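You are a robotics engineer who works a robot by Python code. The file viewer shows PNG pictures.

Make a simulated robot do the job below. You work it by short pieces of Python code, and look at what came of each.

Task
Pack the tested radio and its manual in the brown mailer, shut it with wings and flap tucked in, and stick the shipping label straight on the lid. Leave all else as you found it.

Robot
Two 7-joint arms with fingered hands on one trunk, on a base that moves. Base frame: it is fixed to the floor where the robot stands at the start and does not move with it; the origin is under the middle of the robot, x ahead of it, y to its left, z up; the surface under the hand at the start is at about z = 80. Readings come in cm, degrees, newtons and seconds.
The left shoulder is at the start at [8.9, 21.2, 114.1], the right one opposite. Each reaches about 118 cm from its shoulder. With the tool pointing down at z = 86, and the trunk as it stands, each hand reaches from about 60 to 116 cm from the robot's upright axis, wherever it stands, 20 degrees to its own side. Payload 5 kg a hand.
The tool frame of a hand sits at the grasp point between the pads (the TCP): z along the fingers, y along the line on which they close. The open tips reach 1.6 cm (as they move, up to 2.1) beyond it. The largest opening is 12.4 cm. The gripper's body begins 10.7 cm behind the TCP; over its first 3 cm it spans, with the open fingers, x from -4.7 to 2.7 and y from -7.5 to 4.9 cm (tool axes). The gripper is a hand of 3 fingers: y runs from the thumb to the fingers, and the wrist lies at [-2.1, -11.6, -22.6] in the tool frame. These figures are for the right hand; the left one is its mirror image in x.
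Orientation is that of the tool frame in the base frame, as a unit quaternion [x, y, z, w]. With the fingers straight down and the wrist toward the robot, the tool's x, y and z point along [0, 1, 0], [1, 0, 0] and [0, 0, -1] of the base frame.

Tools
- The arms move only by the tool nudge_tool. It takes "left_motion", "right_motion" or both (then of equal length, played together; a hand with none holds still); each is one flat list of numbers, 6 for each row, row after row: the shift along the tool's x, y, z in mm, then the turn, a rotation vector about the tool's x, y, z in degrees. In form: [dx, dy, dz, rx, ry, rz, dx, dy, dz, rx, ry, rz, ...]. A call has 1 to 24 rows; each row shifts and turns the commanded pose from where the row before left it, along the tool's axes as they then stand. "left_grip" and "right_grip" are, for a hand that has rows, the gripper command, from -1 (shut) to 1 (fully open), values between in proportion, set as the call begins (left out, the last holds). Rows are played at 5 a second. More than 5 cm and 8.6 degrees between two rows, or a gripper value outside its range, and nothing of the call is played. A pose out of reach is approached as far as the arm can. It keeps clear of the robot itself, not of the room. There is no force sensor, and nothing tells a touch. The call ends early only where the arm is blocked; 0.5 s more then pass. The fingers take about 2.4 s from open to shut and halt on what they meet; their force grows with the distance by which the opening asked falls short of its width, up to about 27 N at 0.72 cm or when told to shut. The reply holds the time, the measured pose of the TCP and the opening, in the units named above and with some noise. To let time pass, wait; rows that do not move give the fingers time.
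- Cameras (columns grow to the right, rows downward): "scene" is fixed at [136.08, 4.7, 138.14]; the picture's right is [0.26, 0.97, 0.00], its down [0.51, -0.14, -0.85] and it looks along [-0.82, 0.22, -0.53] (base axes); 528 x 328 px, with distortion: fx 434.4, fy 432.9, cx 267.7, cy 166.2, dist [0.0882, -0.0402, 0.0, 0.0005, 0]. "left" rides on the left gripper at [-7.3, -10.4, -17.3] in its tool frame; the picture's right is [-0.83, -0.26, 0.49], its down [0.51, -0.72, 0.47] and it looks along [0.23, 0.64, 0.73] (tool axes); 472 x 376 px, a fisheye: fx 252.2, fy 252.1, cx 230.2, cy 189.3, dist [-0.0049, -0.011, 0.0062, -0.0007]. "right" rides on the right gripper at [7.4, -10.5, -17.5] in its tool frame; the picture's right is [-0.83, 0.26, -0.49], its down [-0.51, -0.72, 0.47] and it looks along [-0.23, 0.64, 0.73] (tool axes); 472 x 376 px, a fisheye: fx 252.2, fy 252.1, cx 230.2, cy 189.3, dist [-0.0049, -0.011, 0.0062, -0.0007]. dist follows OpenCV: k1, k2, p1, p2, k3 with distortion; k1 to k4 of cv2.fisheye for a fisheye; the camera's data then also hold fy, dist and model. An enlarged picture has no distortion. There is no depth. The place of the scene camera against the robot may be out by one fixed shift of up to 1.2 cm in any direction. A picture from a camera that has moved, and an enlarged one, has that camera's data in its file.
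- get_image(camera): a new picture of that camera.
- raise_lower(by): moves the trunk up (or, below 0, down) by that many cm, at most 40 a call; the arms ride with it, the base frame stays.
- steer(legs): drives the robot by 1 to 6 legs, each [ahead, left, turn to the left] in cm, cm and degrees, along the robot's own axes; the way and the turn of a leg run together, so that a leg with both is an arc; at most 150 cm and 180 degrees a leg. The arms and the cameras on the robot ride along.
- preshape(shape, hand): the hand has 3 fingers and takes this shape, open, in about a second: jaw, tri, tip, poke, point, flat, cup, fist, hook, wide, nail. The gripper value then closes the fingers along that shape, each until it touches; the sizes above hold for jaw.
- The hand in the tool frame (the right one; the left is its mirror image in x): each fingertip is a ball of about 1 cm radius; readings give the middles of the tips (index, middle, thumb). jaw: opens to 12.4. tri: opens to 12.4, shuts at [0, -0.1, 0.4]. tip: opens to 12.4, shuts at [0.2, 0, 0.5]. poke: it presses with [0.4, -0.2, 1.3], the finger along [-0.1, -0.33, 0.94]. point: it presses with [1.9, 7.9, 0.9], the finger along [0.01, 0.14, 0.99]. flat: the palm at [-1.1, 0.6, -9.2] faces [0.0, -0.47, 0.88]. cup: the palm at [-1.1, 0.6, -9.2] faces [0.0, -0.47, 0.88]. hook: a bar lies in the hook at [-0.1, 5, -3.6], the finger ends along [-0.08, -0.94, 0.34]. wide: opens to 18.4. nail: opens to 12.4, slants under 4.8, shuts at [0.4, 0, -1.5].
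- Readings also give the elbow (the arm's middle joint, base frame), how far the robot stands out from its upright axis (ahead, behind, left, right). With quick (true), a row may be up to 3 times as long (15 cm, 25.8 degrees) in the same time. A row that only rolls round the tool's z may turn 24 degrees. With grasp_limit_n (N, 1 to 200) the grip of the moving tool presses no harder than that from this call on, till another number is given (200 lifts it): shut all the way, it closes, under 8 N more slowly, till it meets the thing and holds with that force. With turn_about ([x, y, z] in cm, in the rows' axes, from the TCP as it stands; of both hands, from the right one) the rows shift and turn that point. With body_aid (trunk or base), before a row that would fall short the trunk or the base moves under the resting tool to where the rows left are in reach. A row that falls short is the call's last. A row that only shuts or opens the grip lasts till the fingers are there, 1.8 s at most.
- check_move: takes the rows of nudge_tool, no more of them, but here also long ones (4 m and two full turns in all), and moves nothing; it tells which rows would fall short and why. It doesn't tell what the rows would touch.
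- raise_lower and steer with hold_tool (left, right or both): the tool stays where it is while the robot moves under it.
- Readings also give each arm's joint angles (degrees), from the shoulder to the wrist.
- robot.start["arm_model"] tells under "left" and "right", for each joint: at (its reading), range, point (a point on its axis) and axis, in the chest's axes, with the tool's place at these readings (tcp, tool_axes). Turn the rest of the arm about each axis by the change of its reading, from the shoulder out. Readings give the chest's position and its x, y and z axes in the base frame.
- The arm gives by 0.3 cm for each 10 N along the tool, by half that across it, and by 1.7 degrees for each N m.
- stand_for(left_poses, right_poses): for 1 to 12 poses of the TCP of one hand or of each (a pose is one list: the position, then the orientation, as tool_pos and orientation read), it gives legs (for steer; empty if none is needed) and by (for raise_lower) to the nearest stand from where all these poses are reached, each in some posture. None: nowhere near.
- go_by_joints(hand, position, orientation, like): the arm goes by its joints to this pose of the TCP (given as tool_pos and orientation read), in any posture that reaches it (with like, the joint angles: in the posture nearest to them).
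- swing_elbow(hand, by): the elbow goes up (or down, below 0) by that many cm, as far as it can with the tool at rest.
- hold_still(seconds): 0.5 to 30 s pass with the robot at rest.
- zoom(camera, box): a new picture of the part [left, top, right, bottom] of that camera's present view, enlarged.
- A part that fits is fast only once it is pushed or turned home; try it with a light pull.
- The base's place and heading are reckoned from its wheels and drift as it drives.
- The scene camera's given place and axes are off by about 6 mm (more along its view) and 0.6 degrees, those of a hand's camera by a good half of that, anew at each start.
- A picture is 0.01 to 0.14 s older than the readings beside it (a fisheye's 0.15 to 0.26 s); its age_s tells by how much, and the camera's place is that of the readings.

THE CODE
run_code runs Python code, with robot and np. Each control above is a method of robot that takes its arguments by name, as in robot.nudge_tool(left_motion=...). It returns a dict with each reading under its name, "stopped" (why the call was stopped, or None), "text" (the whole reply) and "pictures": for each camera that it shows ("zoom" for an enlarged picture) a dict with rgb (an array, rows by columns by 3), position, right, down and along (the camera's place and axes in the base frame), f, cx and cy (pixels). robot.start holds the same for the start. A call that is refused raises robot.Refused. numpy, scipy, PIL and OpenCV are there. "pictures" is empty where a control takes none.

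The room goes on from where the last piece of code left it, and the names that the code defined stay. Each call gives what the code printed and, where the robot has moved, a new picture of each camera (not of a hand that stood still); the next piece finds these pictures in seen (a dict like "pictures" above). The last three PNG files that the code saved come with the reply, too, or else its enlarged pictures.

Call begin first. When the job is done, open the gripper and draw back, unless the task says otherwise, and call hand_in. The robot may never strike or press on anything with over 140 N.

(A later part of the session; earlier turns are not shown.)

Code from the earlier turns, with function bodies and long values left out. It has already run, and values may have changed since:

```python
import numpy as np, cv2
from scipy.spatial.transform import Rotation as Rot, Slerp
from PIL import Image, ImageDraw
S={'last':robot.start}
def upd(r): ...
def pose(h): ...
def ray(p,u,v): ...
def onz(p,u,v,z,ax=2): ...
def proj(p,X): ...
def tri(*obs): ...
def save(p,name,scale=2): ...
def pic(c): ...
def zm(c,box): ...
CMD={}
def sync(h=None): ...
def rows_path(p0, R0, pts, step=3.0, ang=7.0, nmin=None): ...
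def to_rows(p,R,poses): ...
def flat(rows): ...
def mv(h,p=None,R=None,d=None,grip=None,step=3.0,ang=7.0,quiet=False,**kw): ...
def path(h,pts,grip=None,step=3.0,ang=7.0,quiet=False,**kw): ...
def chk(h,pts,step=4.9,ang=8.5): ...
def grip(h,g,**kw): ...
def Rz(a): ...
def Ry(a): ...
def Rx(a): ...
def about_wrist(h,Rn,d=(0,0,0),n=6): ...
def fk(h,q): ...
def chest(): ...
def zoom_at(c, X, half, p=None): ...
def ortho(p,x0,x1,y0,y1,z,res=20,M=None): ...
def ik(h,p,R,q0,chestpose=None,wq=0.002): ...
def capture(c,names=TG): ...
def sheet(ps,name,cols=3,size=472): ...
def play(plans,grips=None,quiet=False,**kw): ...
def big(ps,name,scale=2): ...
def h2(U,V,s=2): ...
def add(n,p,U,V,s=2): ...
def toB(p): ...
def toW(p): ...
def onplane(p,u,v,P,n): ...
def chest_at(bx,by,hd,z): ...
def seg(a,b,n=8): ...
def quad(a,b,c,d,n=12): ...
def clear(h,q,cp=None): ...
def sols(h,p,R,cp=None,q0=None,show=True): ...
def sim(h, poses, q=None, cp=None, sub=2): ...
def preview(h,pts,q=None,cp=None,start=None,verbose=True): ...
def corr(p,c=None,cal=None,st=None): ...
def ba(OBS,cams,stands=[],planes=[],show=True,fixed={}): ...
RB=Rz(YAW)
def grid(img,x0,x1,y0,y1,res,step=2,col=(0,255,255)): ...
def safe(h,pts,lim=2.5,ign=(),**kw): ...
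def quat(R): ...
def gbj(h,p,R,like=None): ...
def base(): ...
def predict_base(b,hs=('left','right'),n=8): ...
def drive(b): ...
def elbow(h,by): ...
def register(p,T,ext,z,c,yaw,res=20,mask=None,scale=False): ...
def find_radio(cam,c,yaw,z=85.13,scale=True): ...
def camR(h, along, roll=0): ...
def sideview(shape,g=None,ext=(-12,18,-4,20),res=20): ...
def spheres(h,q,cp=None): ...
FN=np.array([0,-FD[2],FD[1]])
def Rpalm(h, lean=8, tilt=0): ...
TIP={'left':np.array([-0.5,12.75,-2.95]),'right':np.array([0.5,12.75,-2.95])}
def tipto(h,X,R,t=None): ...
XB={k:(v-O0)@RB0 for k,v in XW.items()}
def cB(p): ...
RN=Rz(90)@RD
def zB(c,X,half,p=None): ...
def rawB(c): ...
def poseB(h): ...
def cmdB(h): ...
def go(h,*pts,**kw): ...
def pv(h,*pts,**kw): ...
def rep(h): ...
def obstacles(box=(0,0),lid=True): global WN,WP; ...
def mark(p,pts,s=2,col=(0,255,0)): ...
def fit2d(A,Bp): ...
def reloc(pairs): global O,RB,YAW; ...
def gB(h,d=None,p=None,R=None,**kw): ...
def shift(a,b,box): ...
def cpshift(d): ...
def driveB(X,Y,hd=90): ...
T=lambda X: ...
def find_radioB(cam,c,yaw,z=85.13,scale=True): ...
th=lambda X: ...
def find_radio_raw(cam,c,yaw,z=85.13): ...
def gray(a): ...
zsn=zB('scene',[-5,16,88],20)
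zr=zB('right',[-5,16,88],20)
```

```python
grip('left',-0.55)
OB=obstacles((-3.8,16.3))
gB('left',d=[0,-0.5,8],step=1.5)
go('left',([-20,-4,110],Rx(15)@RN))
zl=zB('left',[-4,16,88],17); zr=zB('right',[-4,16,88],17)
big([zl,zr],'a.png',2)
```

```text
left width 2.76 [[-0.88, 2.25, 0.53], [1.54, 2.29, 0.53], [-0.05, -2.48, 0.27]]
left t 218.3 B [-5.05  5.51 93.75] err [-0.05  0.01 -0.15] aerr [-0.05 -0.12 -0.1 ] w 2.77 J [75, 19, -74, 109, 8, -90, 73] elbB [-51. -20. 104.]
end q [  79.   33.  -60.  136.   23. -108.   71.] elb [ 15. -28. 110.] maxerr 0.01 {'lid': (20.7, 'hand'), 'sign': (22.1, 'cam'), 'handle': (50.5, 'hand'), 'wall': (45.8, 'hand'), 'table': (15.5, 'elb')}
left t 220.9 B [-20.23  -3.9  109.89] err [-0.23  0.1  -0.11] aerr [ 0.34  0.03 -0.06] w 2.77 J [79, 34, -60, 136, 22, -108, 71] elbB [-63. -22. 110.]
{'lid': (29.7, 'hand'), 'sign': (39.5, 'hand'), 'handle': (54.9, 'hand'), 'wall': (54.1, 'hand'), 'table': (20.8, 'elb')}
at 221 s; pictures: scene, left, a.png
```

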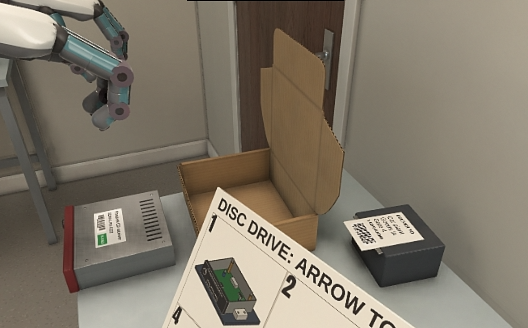

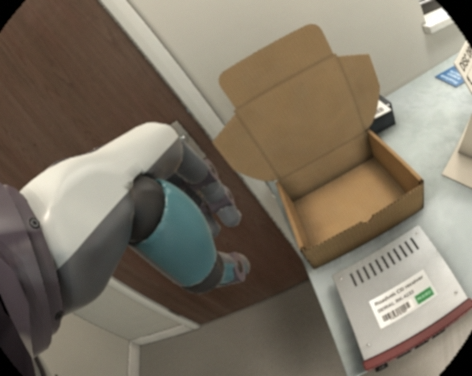

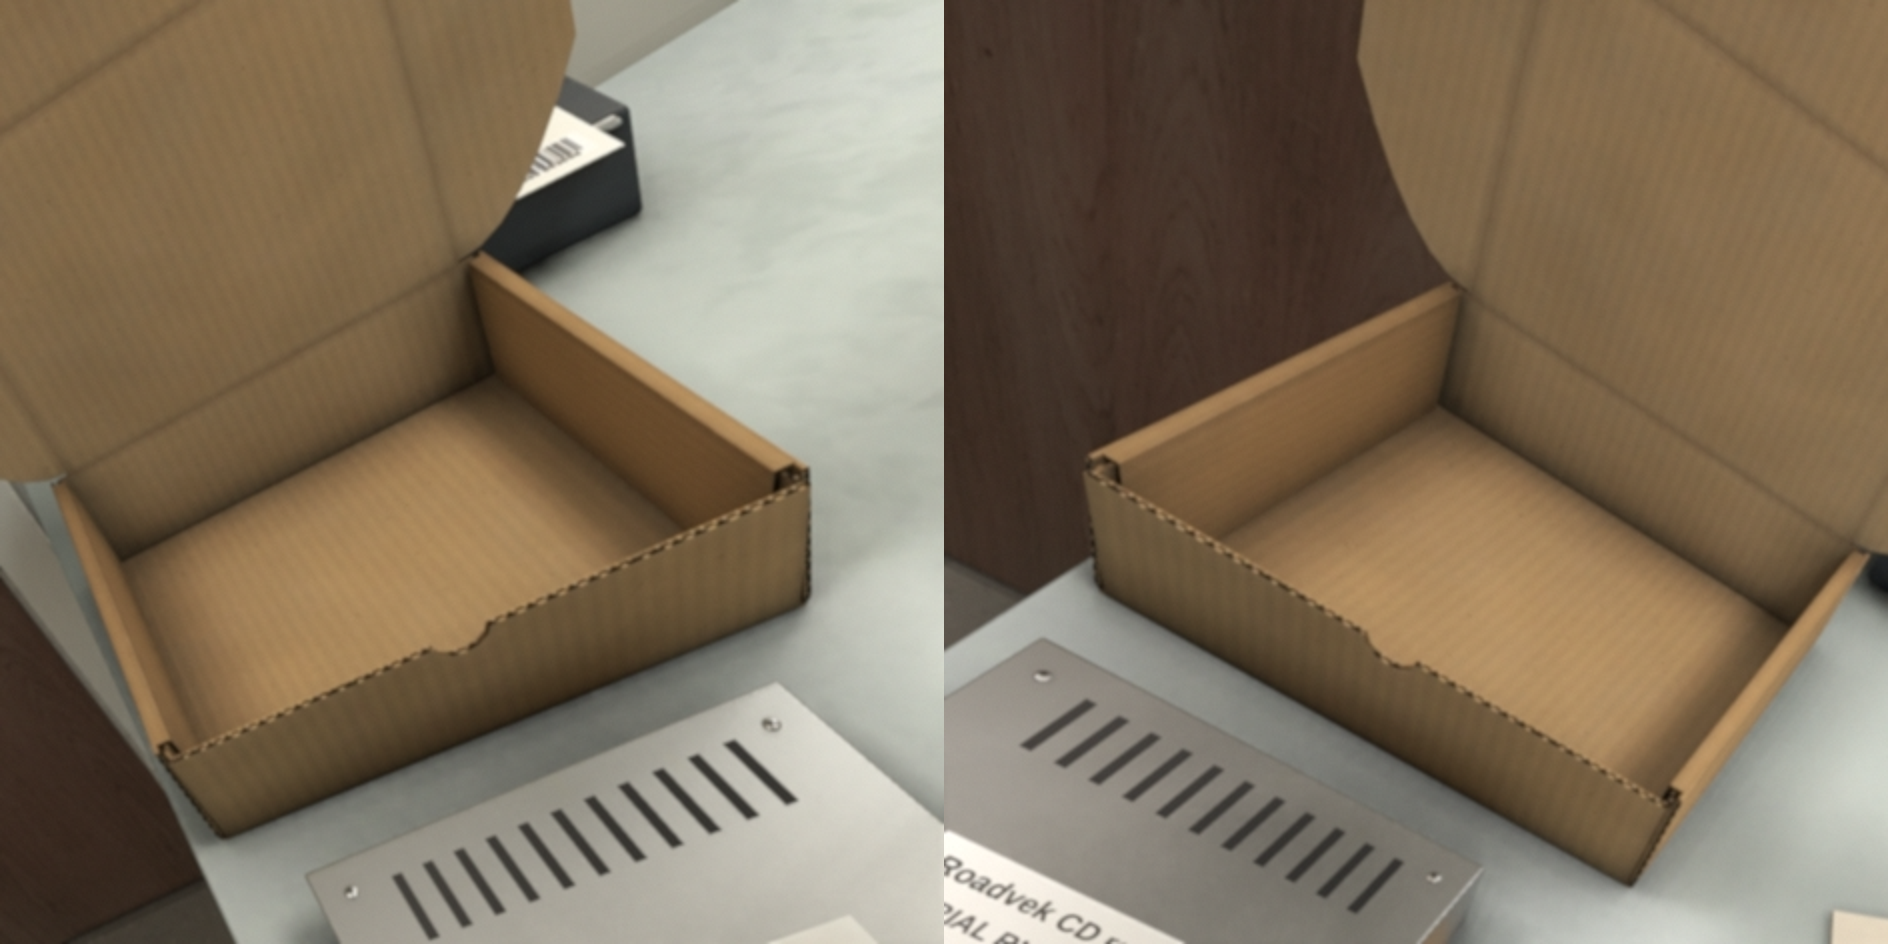

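```python
dl=dict(BLo=(57,483),BRo=(483,252),FLo=(157,746),FRo=(808,468),bFL=(223,838),bFR=(806,601),wL=(175,759),wR=(800,482),iBR=(494,372))
dr=dict(BLo=(506,286),BRo=(926,553),FLo=(143,457),FRo=(738,793),bFL=(157,592),bFR=(689,885),wL=(154,476),wR=(720,803),iBL=(496,407))
Q={k:tri((zl,*h2(*dl[k])),(zr,*h2(*dr[k]))) for k in dl if k in dr}
for k,v in Q.items(): print(k,v)
ks=['BLo','BRo','FLo','FRo','bFL','bFR']
t,a,res=fit2d([XB[k] for k in ks],[Q[k][0] for k in ks]); print(t,a,res.round(2).tolist())
BOX=(t,a)
print([(Q[k][0]-t)@Rz(a) for k in ('wL','wR')])
c1,y1,_=find_radioB('right',[-6,-6.7],-2.3);c1,y1,_=find_radioB('left',[-6,-6.7],-2.3)
```

```text
BLo (array([-16.11,  27.88,  88.13]), array([0.03, 0.03]))
BRo (array([ 9.79, 26.72, 87.98]), array([0.12, 0.12]))
FLo (array([-17.38,   7.3 ,  88.58]), array([0.05, 0.05]))
FRo (array([ 8.3 ,  5.87, 88.39]), array([0.22, 0.22]))
bFL (array([-17.54,   7.67,  79.57]), array([0.06, 0.06]))
bFR (array([ 8.38,  6.09, 79.72]), array([0.08, 0.08]))
wL (array([-17.05,   7.22,  87.62]), array([0.13, 0.13]))
wR (array([ 7.87,  5.54, 87.97]), array([0.01, 0.01]))
[-3.9  16.89  0.  ] -3.1982023647960185 [[0.11, -0.28], [-0.33, -0.54], [0.06, 0.3], [-0.04, 0.3], [0.23, 0.1], [-0.02, 0.13]]
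[array([-12.59, -10.39,  87.62]), array([ 12.39, -10.68,  87.97])]
radio right [-5.95 -6.32  0.  ] -2.28 0.992 [1.00600004196167, 1.0049999952316284]
radio left [-6.14 -6.45  0.  ] -1.91 0.961 [1.0019999742507935, 1.0069999694824219]
at 221 s; pictures: 324_zoom.png, 326_zoom.png
```

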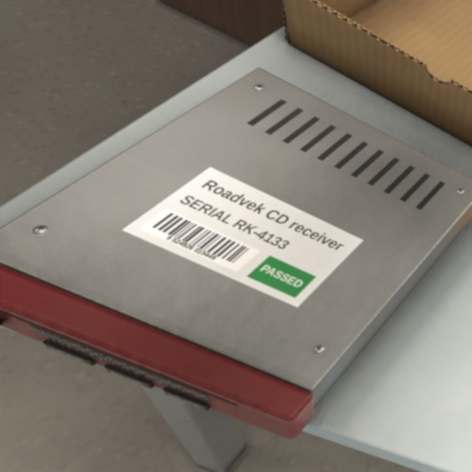

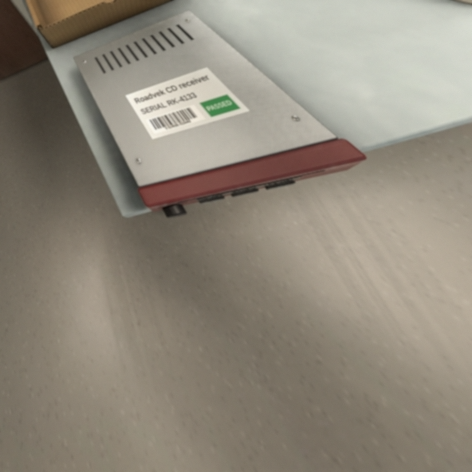

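```python
driveB(-7,-77,88)
for h in ('left','right'): r=upd(robot.preshape(shape='cup',hand=h))
upd(robot.hold_still(seconds=1)); print(S['last']['left_fingertips'],S['last']['right_fingertips'])
def RpB(h,yaw=-2.5,lean=7,tilt=0): return Rz(yaw)@RB.T@Rpalm(h,lean,tilt)
def tp(h,X,R): return (np.array(X,float)-R@TIP[h],R)
rep('left');rep('right')
for h,s in (('left',-1),('right',1)):
    print(h); R=RpB(h)
    pv(h,tp(h,[-6+s*17,-7,99],R))
    for q,cl,P in sols(h,toW(tp(h,[-6+s*17,-7,99],R)[0]),RB@R,None,[70,25,-40,110,50,-100,140],show=False): print(q.round(0),toB(P[3]).round(0))
```

```text
base [ 78.01 -74.67  96.6 ] [66.0, 26.0, 54.1, 76.6]
[[-2.53, 12.08, -3.3], [1.25, 13.48, -2.92], [-6.68, 4.88, -4.33]] [[2.66, 12.2, -3.59], [-1.42, 13.55, -2.98], [6.7, 5.02, -4.33]]
left t 226.4 B [ -8.03 -17.06 109.82] err [-0.03  0.02 -0.02] aerr [0. 0. 0.] w 5.89 J [79, 34, -60, 136, 22, -108, 71] elbB [-51. -34. 110.]
right t 226.4 B [ 29.88 -24.3  115.96] err [-0.03  0.03 -0.01] aerr [-0.11  0.01  0.  ] w 5.94 J [32, 74, 6, 142, 57, -83, 48] elbB [ 61. -68. 119.]
left
end q [  66.   29.  -29.  112.   63. -115.  140.] elb [ 31. -42. 102.] maxerr 0.02 {'lid': (29.6, 'cam'), 'sign': (35.3, 'hand'), 'handle': (55.4, 'hand'), 'wall': (52.5, 'cam'), 'table': (13.3, 'elb')}
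[110.  51. -90. 112.  91. -73. 149.] [-61. -37. 130.]
[ 98.  50. -75. 112.  86. -81. 149.] [-61. -37. 124.]
[ 87.  46. -60. 112.  81. -90. 148.] [-59. -37. 118.]
[  76.   40.  -45.  112.   74. -101.  145.] [-56. -37. 111.]
[  66.   30.  -30.  112.   64. -113.  140.] [-49. -38. 103.]
right
end q [  67.   27.  -31.  110.   62. -114.  142.] elb [115. -31. 103.] maxerr 0.0 {'lid': (29.0, 'cam'), 'sign': (14.8, 'hand'), 'handle': (69.8, 'cam'), 'wall': (52.4, 'cam'), 'table': (13.6, 'elb')}
[110.  47. -90. 110.  90. -73. 152.] [ 48. -38. 130.]
[ 98.  46. -75. 110.  85. -82. 152.] [ 48. -38. 124.]
[ 87.  43. -60. 110.  79. -91. 151.] [ 46. -38. 117.]
[  76.   36.  -45.  110.   71. -102.  148.] [ 42. -39. 110.]
[  67.   26.  -30.  110.   61. -115.  142.] [ 35. -39. 102.]
at 226 s; pictures: scene, right, left
```

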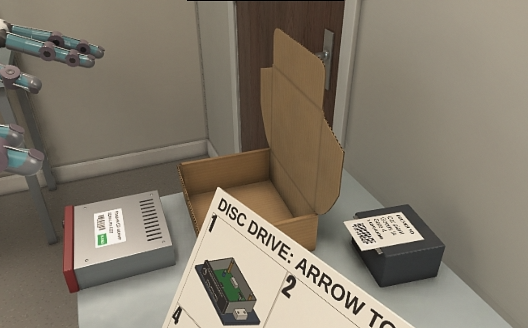

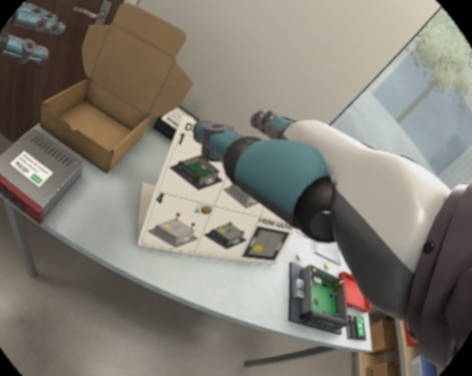

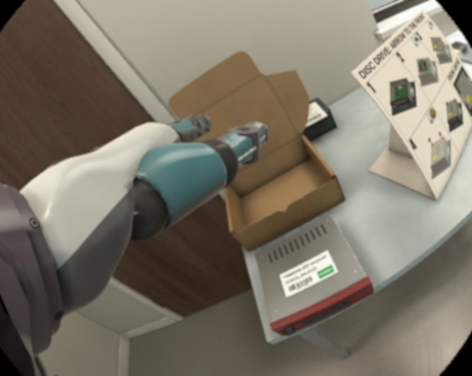

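```python
for h,s in (('left',-1),('right',1)):
    R=RpB(h)
    go(h,tp(h,[-6+s*19,-14,101],R),tp(h,[-6+s*14,-7.3,96],R))
for h in ('left','right'):
    J=S['last'][h+'_joint angles']
    if J[2]>-48: elbow(h,7)
c1,y1,_=find_radioB('right',[-6,-6.7],-2.3);c2,y2,_=find_radioB('left',[-6,-6.7],-2.3);c3,y3,_=find_radioB('scene',[-6,-6.7],-2.3)
```

```text
end q [  67.   31.  -36.  111.   64. -108.  143.] elb [ 31. -42. 103.] maxerr 0.02 {'lid': (28.7, 'cam'), 'sign': (35.8, 'hand'), 'handle': (56.1, 'cam'), 'wall': (52.8, 'cam'), 'table': (14.0, 'elb')}
left t 230.7 B [ -9.91  -8.91 104.25] err [0.02 0.34 0.11] aerr [-0.14  0.2   0.08] w 5.89 J [82, 42, -58, 111, 76, -92, 149] elbB [-57. -36. 114.]
{'lid': (28.4, 'cam'), 'sign': (37.1, 'hand'), 'handle': (55.8, 'cam'), 'wall': (52.4, 'cam'), 'table': (24.7, 'elb')}
end q [  68.   28.  -38.  110.   62. -108.  145.] elb [115. -31. 103.] maxerr 0.0 {'lid': (28.4, 'cam'), 'sign': (15.7, 'hand'), 'handle': (67.1, 'cam'), 'wall': (52.7, 'cam'), 'table': (13.9, 'elb')}
right t 235.1 B [ -2.35  -8.3  104.14] err [-0.14  0.06 -0.  ] aerr [0.04 0.09 0.16] w 5.93 J [80, 37, -54, 110, 72, -95, 151] elbB [ 42. -38. 111.]
{'lid': (28.4, 'cam'), 'sign': (15.7, 'hand'), 'handle': (67.0, 'cam'), 'wall': (52.7, 'cam'), 'table': (22.2, 'elb')}
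radio right [-5.86 -6.89  0.  ] -0.72 0.795 [0.9520000219345093, 1.00600004196167]
radio left [-5.57 -6.84  0.  ] -1.81 0.865 [0.996999979019165, 1.0069999694824219]
radio scene [-6.09 -6.59  0.  ] -2.09 0.627 [0.996999979019165, 1.0010000467300415]
at 235 s; pictures: scene, right, left, 335_zoom.png, 337_zoom.png, 339_zoom.png
```

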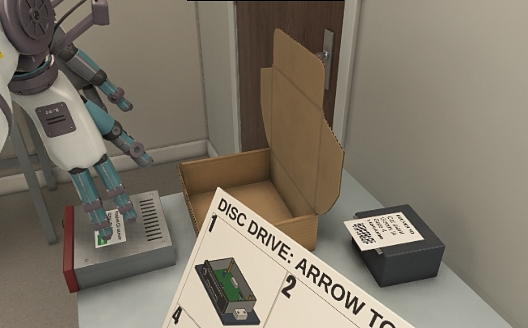

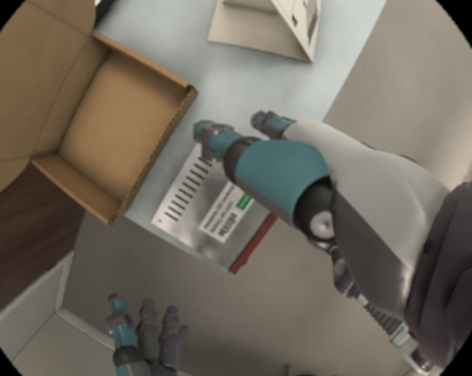

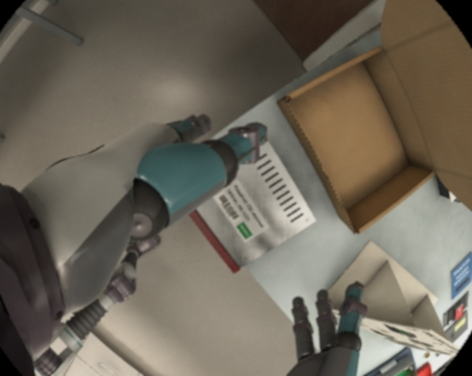

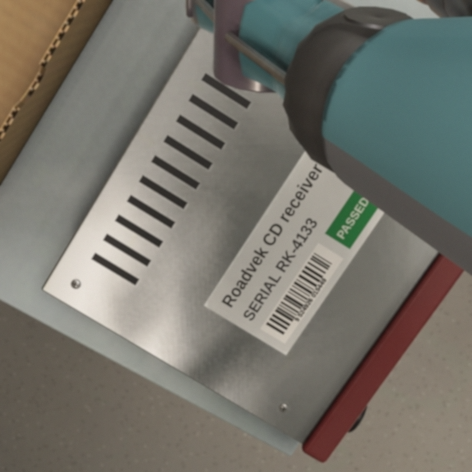

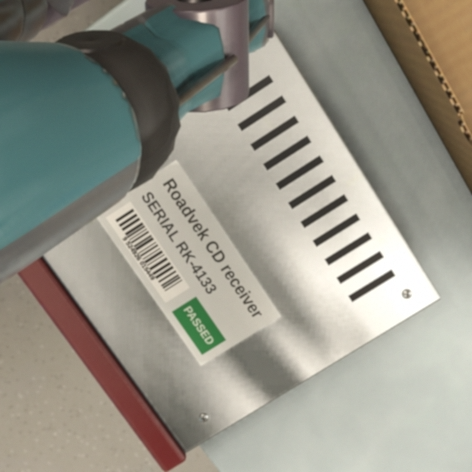

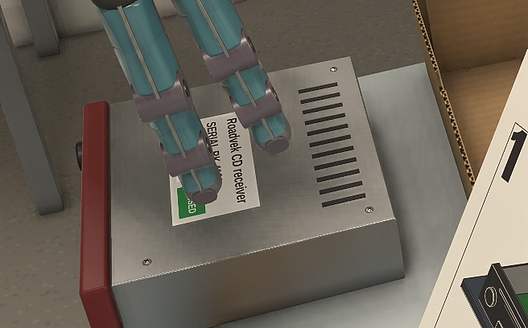

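```python
def outline(img,ext,res,polys,col=(0,255,0)):
    im=Image.fromarray(img); D=ImageDraw.Draw(im)
    for P_ in polys:
        pts=[((x-ext[0])*res,(ext[3]-y)*res) for x,y,*_ in P_]; D.line(pts+[pts[0]],fill=col)
    return np.array(im)
def rect(c,a,x0,x1,y0,y1): return [np.array([c[0],c[1],0])+Rz(a)@np.array([x,y,0]) for x,y in ((x0,y0),(x1,y0),(x1,y1),(x0,y1))]
zl=zB('left',[-4,16,88],17); zr=zB('right',[-4,16,88],17)
ext=(-20,12,3,30)
big([outline(grid(ortho(z,*ext,88.7,28),*ext,28),ext,28,[rect(*BOX,-12.8,12.8,-10,10)]) for z in (zl,zr)],'a.png',1)
zl=zB('left',[-6,-7,85],13); zr=zB('right',[-6,-7,85],13)
ext=(-18,6,-19,4)
big([outline(grid(ortho(z,*ext,85.13,35),*ext,35),ext,35,[rect([-5.8,-6.85],-2.2,-8.8,8.8,-8.25,7.55)]) for z in (zl,zr)],'b.png',1)
```

```text
at 235 s; pictures: a.png, b.png
```

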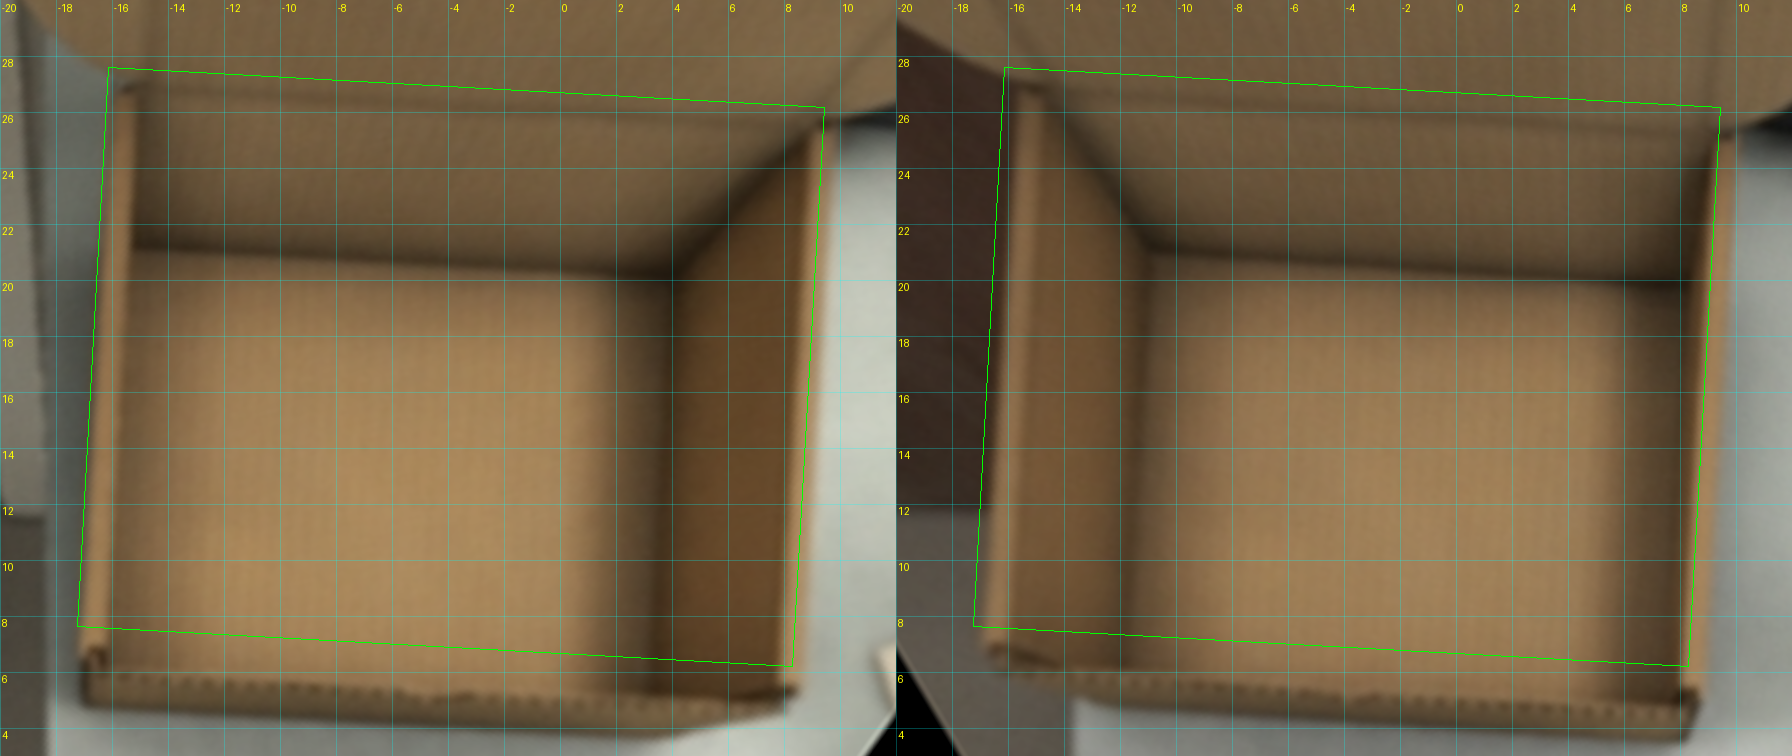

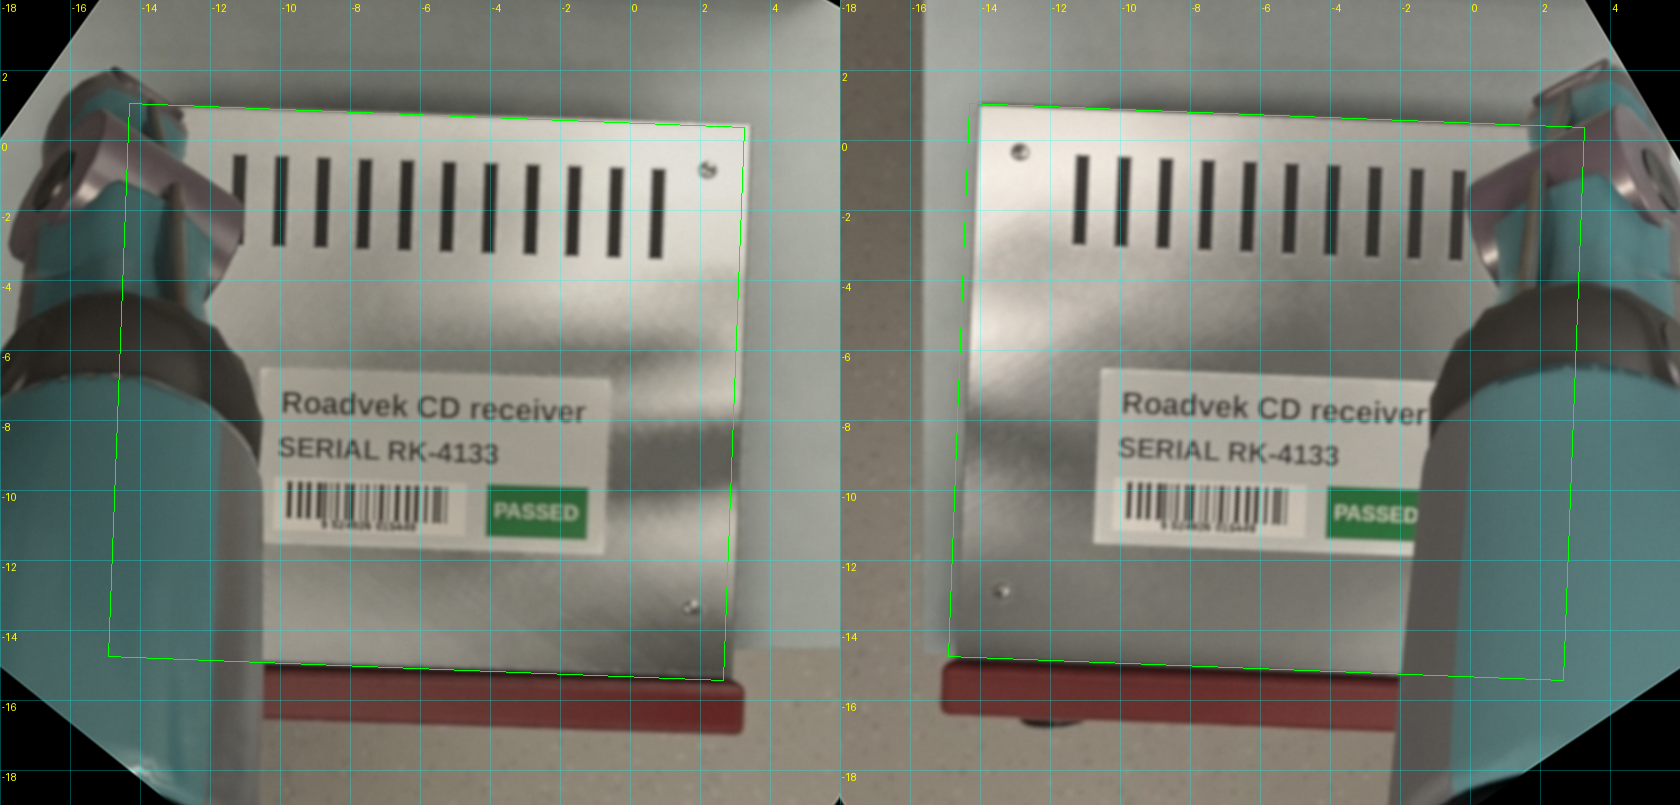

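```python
O=toW([0.5,-0.27,0]); BOX=(np.array([-4.0,16.37,0]),-3.3); OB=obstacles(BOX[0][:2])
RAD=(np.array([-6.05,-6.6,0]),-2.1)
print(S['last']['left_fingertips'],S['last']['right_fingertips'])
TIP={'left':np.array([-0.64,12.78,-3.11]),'right':np.array([0.62,12.87,-3.28])}
def pair(c,yaw,half,z,tilt=0,lean=7,yo=-0.7):
    out={}
    for h,s in (('left',-1),('right',1)):
        R=RpB(h,yaw,lean,tilt); X=np.array([c[0],c[1],z])+Rz(yaw)@np.array([s*half,yo,0]); out[h]=tp(h,X,R)
    return out
def both(*ps,step=1.5,ang=3,check=True,**kw):
    plans={}
    n=[]
    prev={h:CMD[h] for h in ('left','right')}
    plans={'left':[],'right':[]}
    for pp in ps:
        tg={h:(toW(pp[h][0]),RB@pp[h][1]) for h in pp}
        n=max(len(rows_path(*prev[h],[tg[h]],step,ang)) for h in tg)
        for h in tg: plans[h]+=rows_path(*prev[h],[tg[h]],step,ang,nmin=n); prev[h]=tg[h]
    if check:
        for h in plans:
            res=sim(h,plans[h][::2]+[plans[h][-1]]); w={}
            for qq,e in res:
                for k,v in clear(h,qq)[0].items(): w[k]=min(w.get(k,(999,'')),v)
            print(h,'pred',qq.round(0),round(max(e for _,e in res),2),{k:w[k] for k in w if w[k][0]<10})
            if max(e for _,e in res)>0.3 or min(w[k][0] for k in w if k in('sign','wall','handle'))<2: raise RuntimeError('check')
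    return play(plans,**kw)
def tipsB(h):
    p,R=poseB(h); return np.array(S['last'][h+'_fingertips'])@R.T+p
def tiprep(c,yaw):
    for h in ('left','right'):
        T=(tipsB(h)[:2]-[c[0],c[1],0])@Rz(yaw); F=np.array(S['last'][h+'_fingertips'])[:2]
        print(h,'tips',T.ravel(),'n',F@FN)
both(pair(*RAD,11.5,90),pair(*RAD,11.5,83.0))
tiprep(*RAD)
both(pair(*RAD,9.9,83.0),step=0.4,check=False)
tiprep(*RAD)
zl=zB('left',[3,-7,84],7); zr=zB('right',[-15,-7,84],7); zsn=zB('scene',[3,-7,85],8)
big([zl,zr,zsn],'a.png',1.25)
```

```text
[[-2.53, 12.08, -3.3], [1.25, 13.48, -2.92], [-6.68, 4.88, -4.33]] [[2.66, 12.2, -3.59], [-1.42, 13.55, -2.98], [6.7, 5.02, -4.33]]
left pred [ 74.  39. -63. 107.  66. -83. 148.] 0.02 {}
right pred [ 71.  36. -60. 107.  63. -86. 149.] 0.02 {}
left t 237.6 B [-7.39 -8.79 91.1 ] err [-0.04  0.1   0.05] aerr [-0.04  0.06  0.  ] w 5.89 J [74, 39, -64, 107, 66, -82, 148] elbB [-55. -38. 109.]
right t 237.6 B [-5.05 -8.87 91.04] err [0.06 0.08 0.02] aerr [-0.03  0.09 -0.03] w 5.93 J [71, 36, -59, 106, 63, -86, 148] elbB [ 40. -40. 106.]
left tips [-11.27   1.19  83.95 -11.83  -2.4   82.16] n [-10.01 -10.57]
right tips [11.39  1.31 83.96 11.73 -2.57 82.04] n [-10.32 -10.66]
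left t 238.8 B [-5.82 -9.11 91.  ] err [-0.07 -0.16 -0.05] aerr [-0.16  0.35  0.13] w 5.89 J [74, 37, -64, 107, 65, -83, 149] elbB [-54. -37. 108.]
right t 238.8 B [-6.86 -8.8  90.88] err [-0.15  0.08 -0.14] aerr [-0.08 -0.09 -0.11] w 5.93 J [72, 34, -60, 106, 62, -86, 150] elbB [ 39. -39. 106.]
left tips [ -9.9    0.9   83.93 -10.3   -2.71  82.12] n [-10.17 -10.57]
right tips [ 9.6   1.28 83.83  9.94 -2.59 81.91] n [-10.32 -10.66]
at 239 s; pictures: scene, right, left, a.png
```

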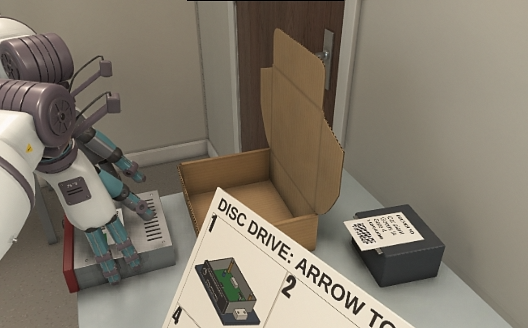

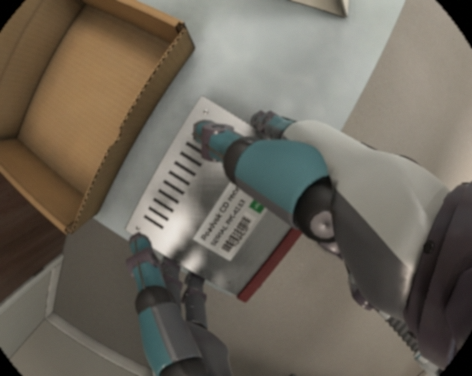

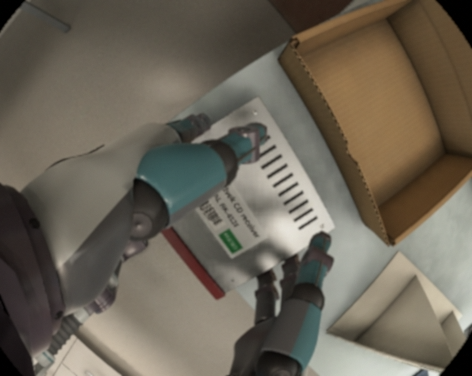

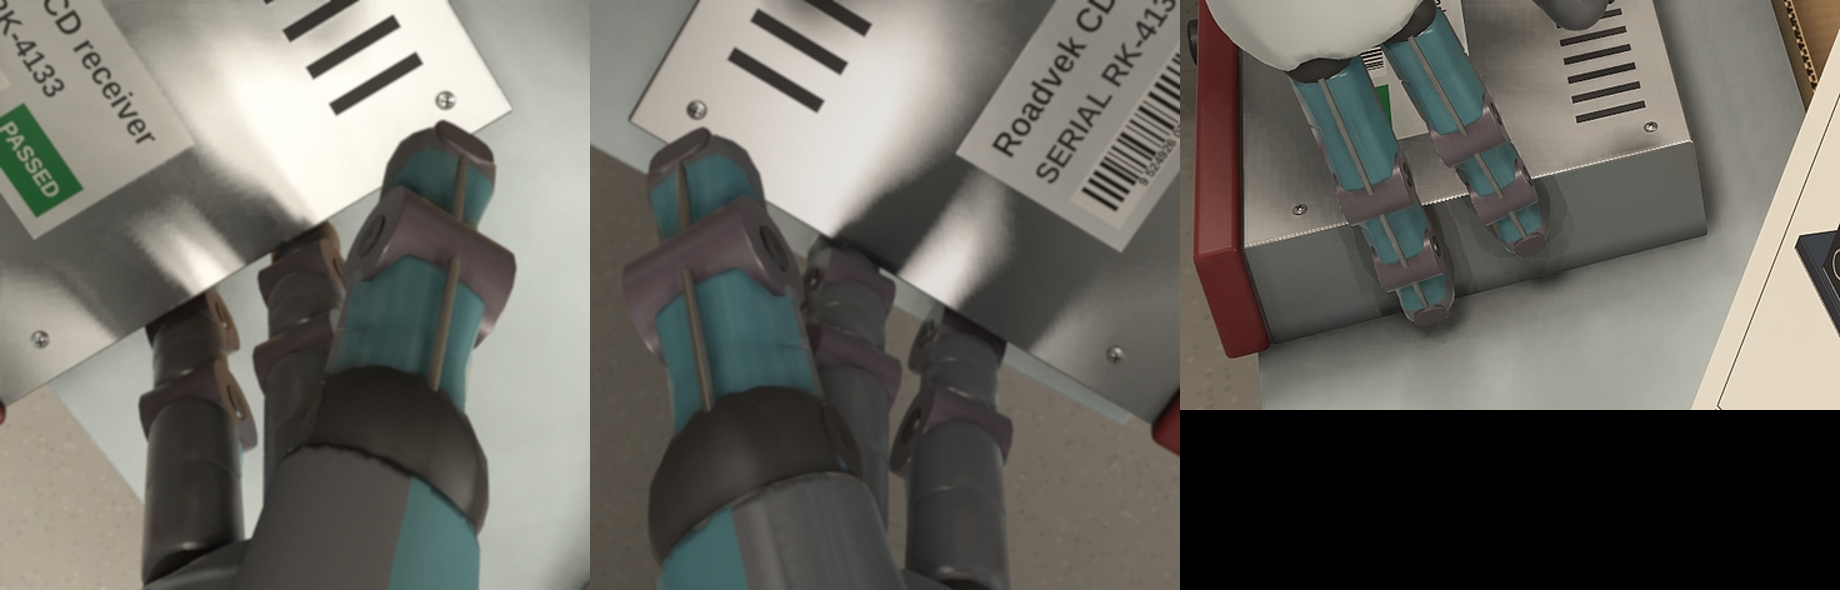

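```python
def pair(c,yaw,half,z,tilt=0,lean=7,yo=-0.7,toe=4):
    out={}
    for h,s in (('left',-1),('right',1)):
        R=RpB(h,yaw-s*toe,lean,tilt); X=np.array([c[0],c[1],z])+Rz(yaw)@np.array([s*half,yo,0]); out[h]=tp(h,X,R)
    return out
def give():
    o=[]
    for h in ('left','right'):
        p,R=poseB(h);pc,Rc=cmdB(h); o.append((p-pc,np.degrees(Rot.from_matrix(R@Rc.T).as_rotvec())))
    print('  give dx',round(o[1][0][0]-o[0][0][0],2),'dz',o[0][0][2].round(2),o[1][0][2].round(2),'rotY',o[0][1][1].round(2),o[1][1][1].round(2))
for half in (9.8,9.4,9.0,8.6):
    both(pair(*RAD,half,83.0),step=0.2,check=False,quiet=True); print(half); tiprep(*RAD); give()
zl=zB('left',[3,-7,84],7); zr=zB('right',[-15,-7,84],7); zsn=zB('scene',[3,-7,85],8)
big([zl,zr,zsn],'a.png',1.25)
```

```text
9.8
left tips [-10.03   1.17  83.9  -10.11  -2.39  82.1 ] n [-10.24 -10.57]
right tips [ 9.76  1.27 83.88  9.84 -2.62 81.97] n [-10.32 -10.66]
  give dx 0.12 dz -0.03 -0.09 rotY 0.14 -0.09
9.4
left tips [-9.87  1.27 84.21 -9.9  -2.51 82.11] n [-10.63 -10.91]
right tips [ 9.7   1.38 83.95 10.   -2.48 82.04] n [-10.37 -10.92]
  give dx 0.13 dz -0.05 -0.09 rotY 0.57 -0.49
9.0
left tips [ -9.73   1.16  84.07 -10.14  -2.58  82.3 ] n [-10.38 -11.01]
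right tips [ 9.71  1.31 83.85 10.11 -2.42 82.01] n [-10.39 -11.01]
  give dx 0.87 dz -0.07 -0.24 rotY 1.29 -1.27
8.6
left tips [ -9.83   1.2   83.89 -10.09  -2.54  82.12] n [-10.53 -11.01]
right tips [ 9.46  1.26 84.03  9.93 -2.4  82.27] n [-10.01 -10.69]
  give dx 1.53 dz -0.37 -0.17 rotY 1.92 -2.19
at 244 s; pictures: scene, right, left, a.png
```

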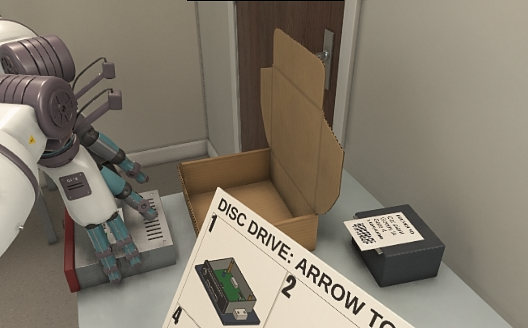

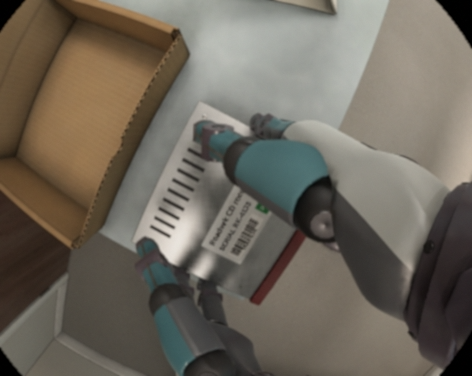

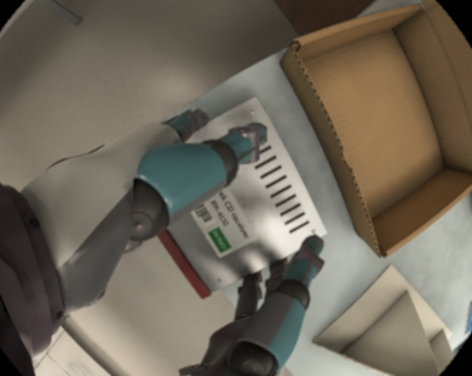

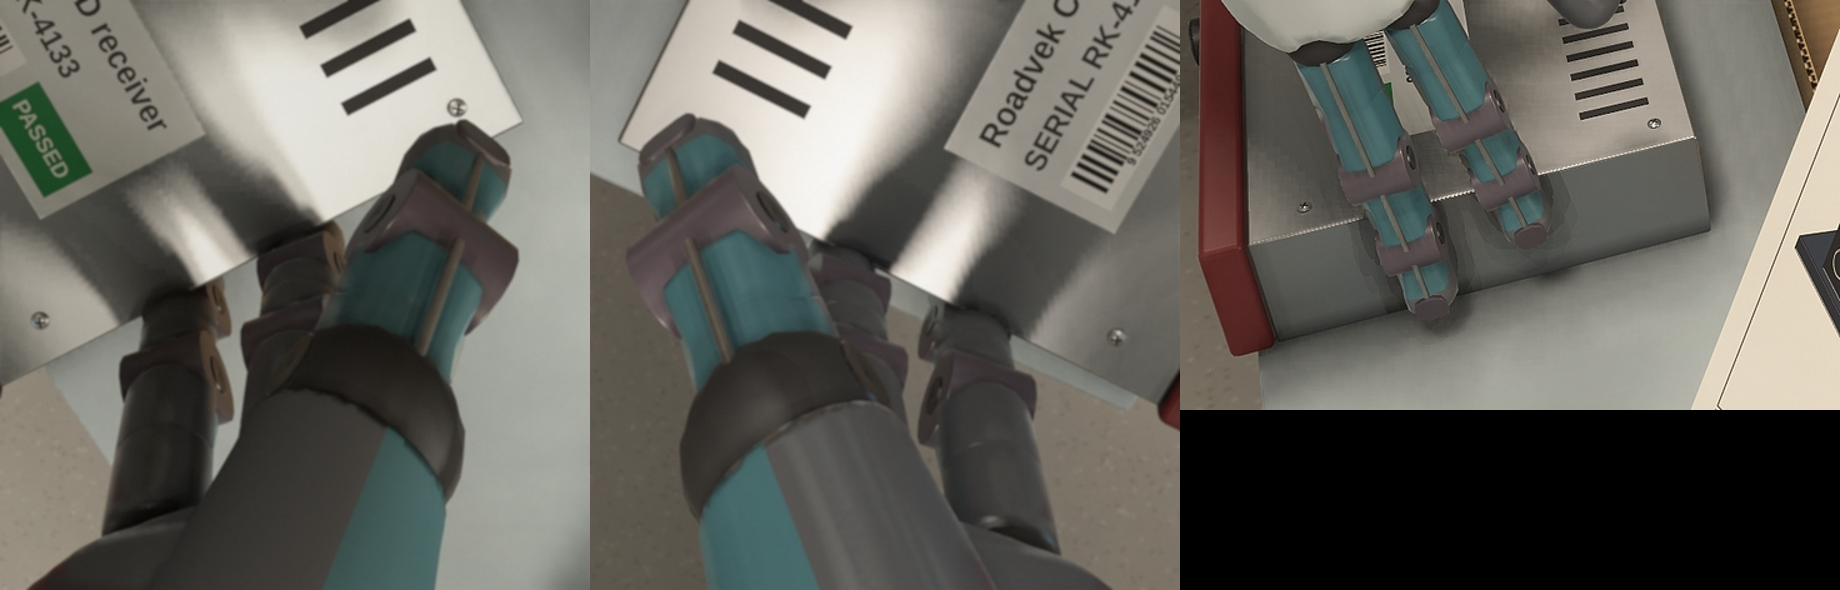

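```python
a0=pic('left')['rgb'];s0=zB('scene',[-4,-7,84],13)
both(pair(*RAD,8.6,84.5),step=0.3,check=False,quiet=True); tiprep(*RAD); give()
s1=zB('scene',[-4,-7,84],13); a1=pic('left')['rgb']
upd(robot.hold_still(seconds=4)); tiprep(*RAD); give()
s2=zB('scene',[-4,-7,84],13); a2=pic('left')['rgb']
print(shift(a0,a1,(235,160,320,270)),shift(a1,a2,(235,160,320,270)))
big([s0,s1,s2],'a.png',1.15)
```

```text
left tips [-8.22  1.42 85.8  -9.37 -2.4  83.88] n [ -9.51 -10.88]
right tips [ 9.7   1.27 85.7   9.96 -2.6  83.64] n [-10.35 -10.84]
  give dx 0.89 dz 0.03 -0.18 rotY 1.71 -1.87
left tips [-9.11  1.39 85.77 -9.53 -2.32 83.78] n [-10.43 -11.04]
right tips [ 9.29  1.42 85.59  9.45 -2.38 83.74] n [-10.18 -10.53]
  give dx 0.63 dz -0.02 -0.17 rotY 1.66 -2.26
[-1.62 -4.75] [-0.01 -1.7 ]
at 249 s; pictures: scene, right, left, a.png
```

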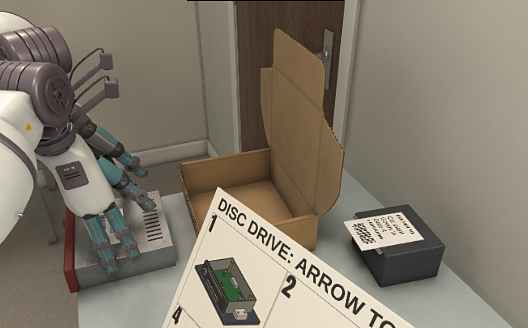

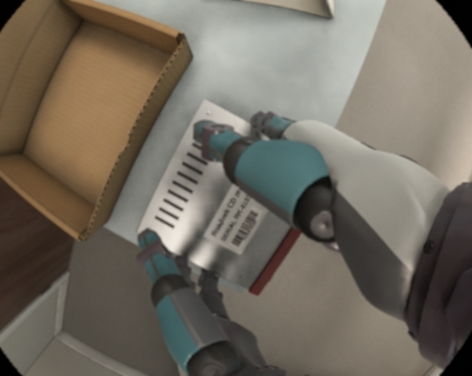

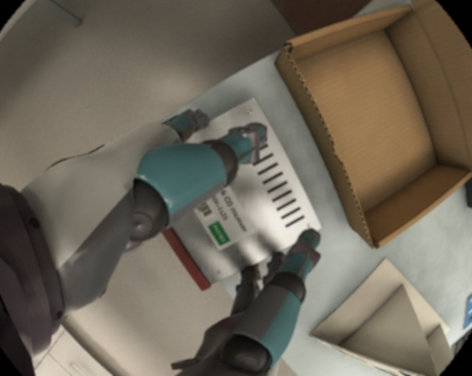

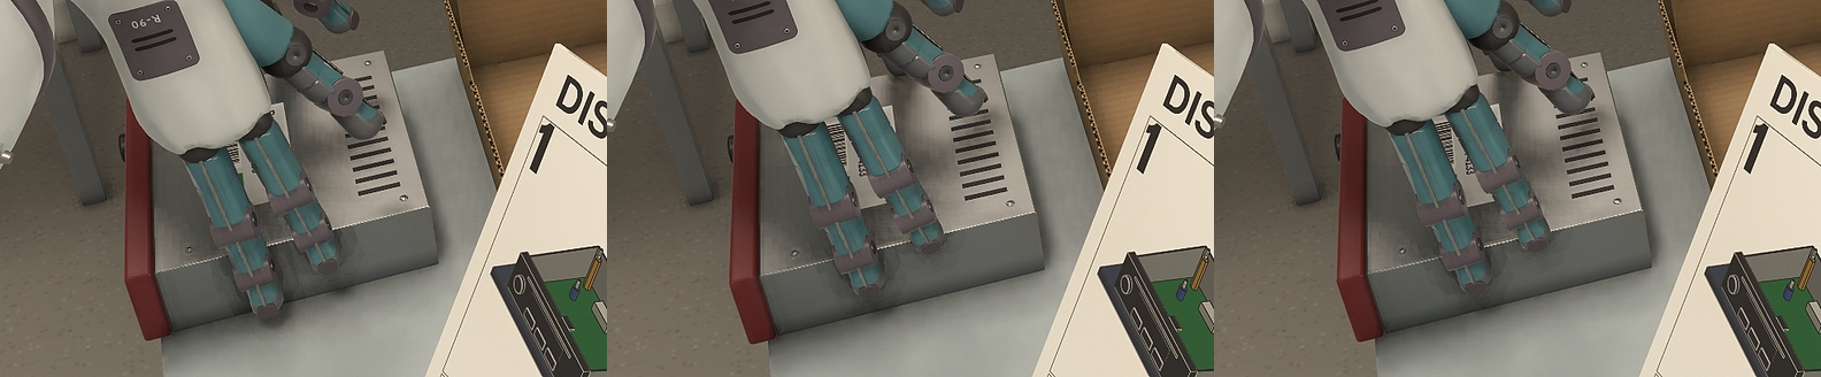

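```python
both(pair(*RAD,10.6,84.5),step=0.5,check=False,quiet=True)
both(pair(*RAD,10.6,83.0,tilt=5),step=0.5,check=False,quiet=True); tiprep(*RAD); give()
J0={h:np.array(S['last'][h+'_joint angles']) for h in ('left','right')}
for half,tl in ((9.6,5),(8.6,6.5),(7.8,8)):
    both(pair(*RAD,half,83.0,tilt=tl),step=0.25,check=False,quiet=True); print(half); tiprep(*RAD); give()
zl=zB('left',[3,-7,84],7); zr=zB('right',[-15,-7,84],7); zsn=zB('scene',[3,-7,85],8)
big([zl,zr,zsn],'a.png',1.25)
```

```text
left tips [-10.5    1.18  83.98 -10.27  -2.37  82.04] n [-10.1  -10.25]
right tips [10.7   1.35 84.07 10.6  -2.34 82.09] n [-10.3  -10.59]
  give dx -0.04 dz 0.05 0.01 rotY -0.1 -0.29
9.6
left tips [ -9.84   1.21  84.03 -10.08  -2.45  82.15] n [-10.21 -10.8 ]
right tips [ 9.82  1.43 84.03  9.89 -2.27 81.97] n [-10.3  -10.76]
  give dx 0.19 dz -0.05 -0.04 rotY 0.71 -0.38
8.6
left tips [ -9.66   1.1   84.03 -10.03  -2.51  82.08] n [-10.21 -10.96]
right tips [ 9.76  1.21 84.06  9.81 -2.46 82.1 ] n [-10.47 -10.91]
  give dx 1.36 dz -0.26 -0.18 rotY 1.97 -1.75
7.8
left tips [-10.09   1.21  84.13 -10.1   -2.49  82.22] n [-11.05 -11.46]
right tips [ 9.22  1.27 84.15  9.39 -2.44 82.25] n [-10.07 -10.65]
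  give dx 2.0 dz -0.29 -0.26 rotY 2.85 -2.94
at 256 s; pictures: scene, right, left, a.png
```

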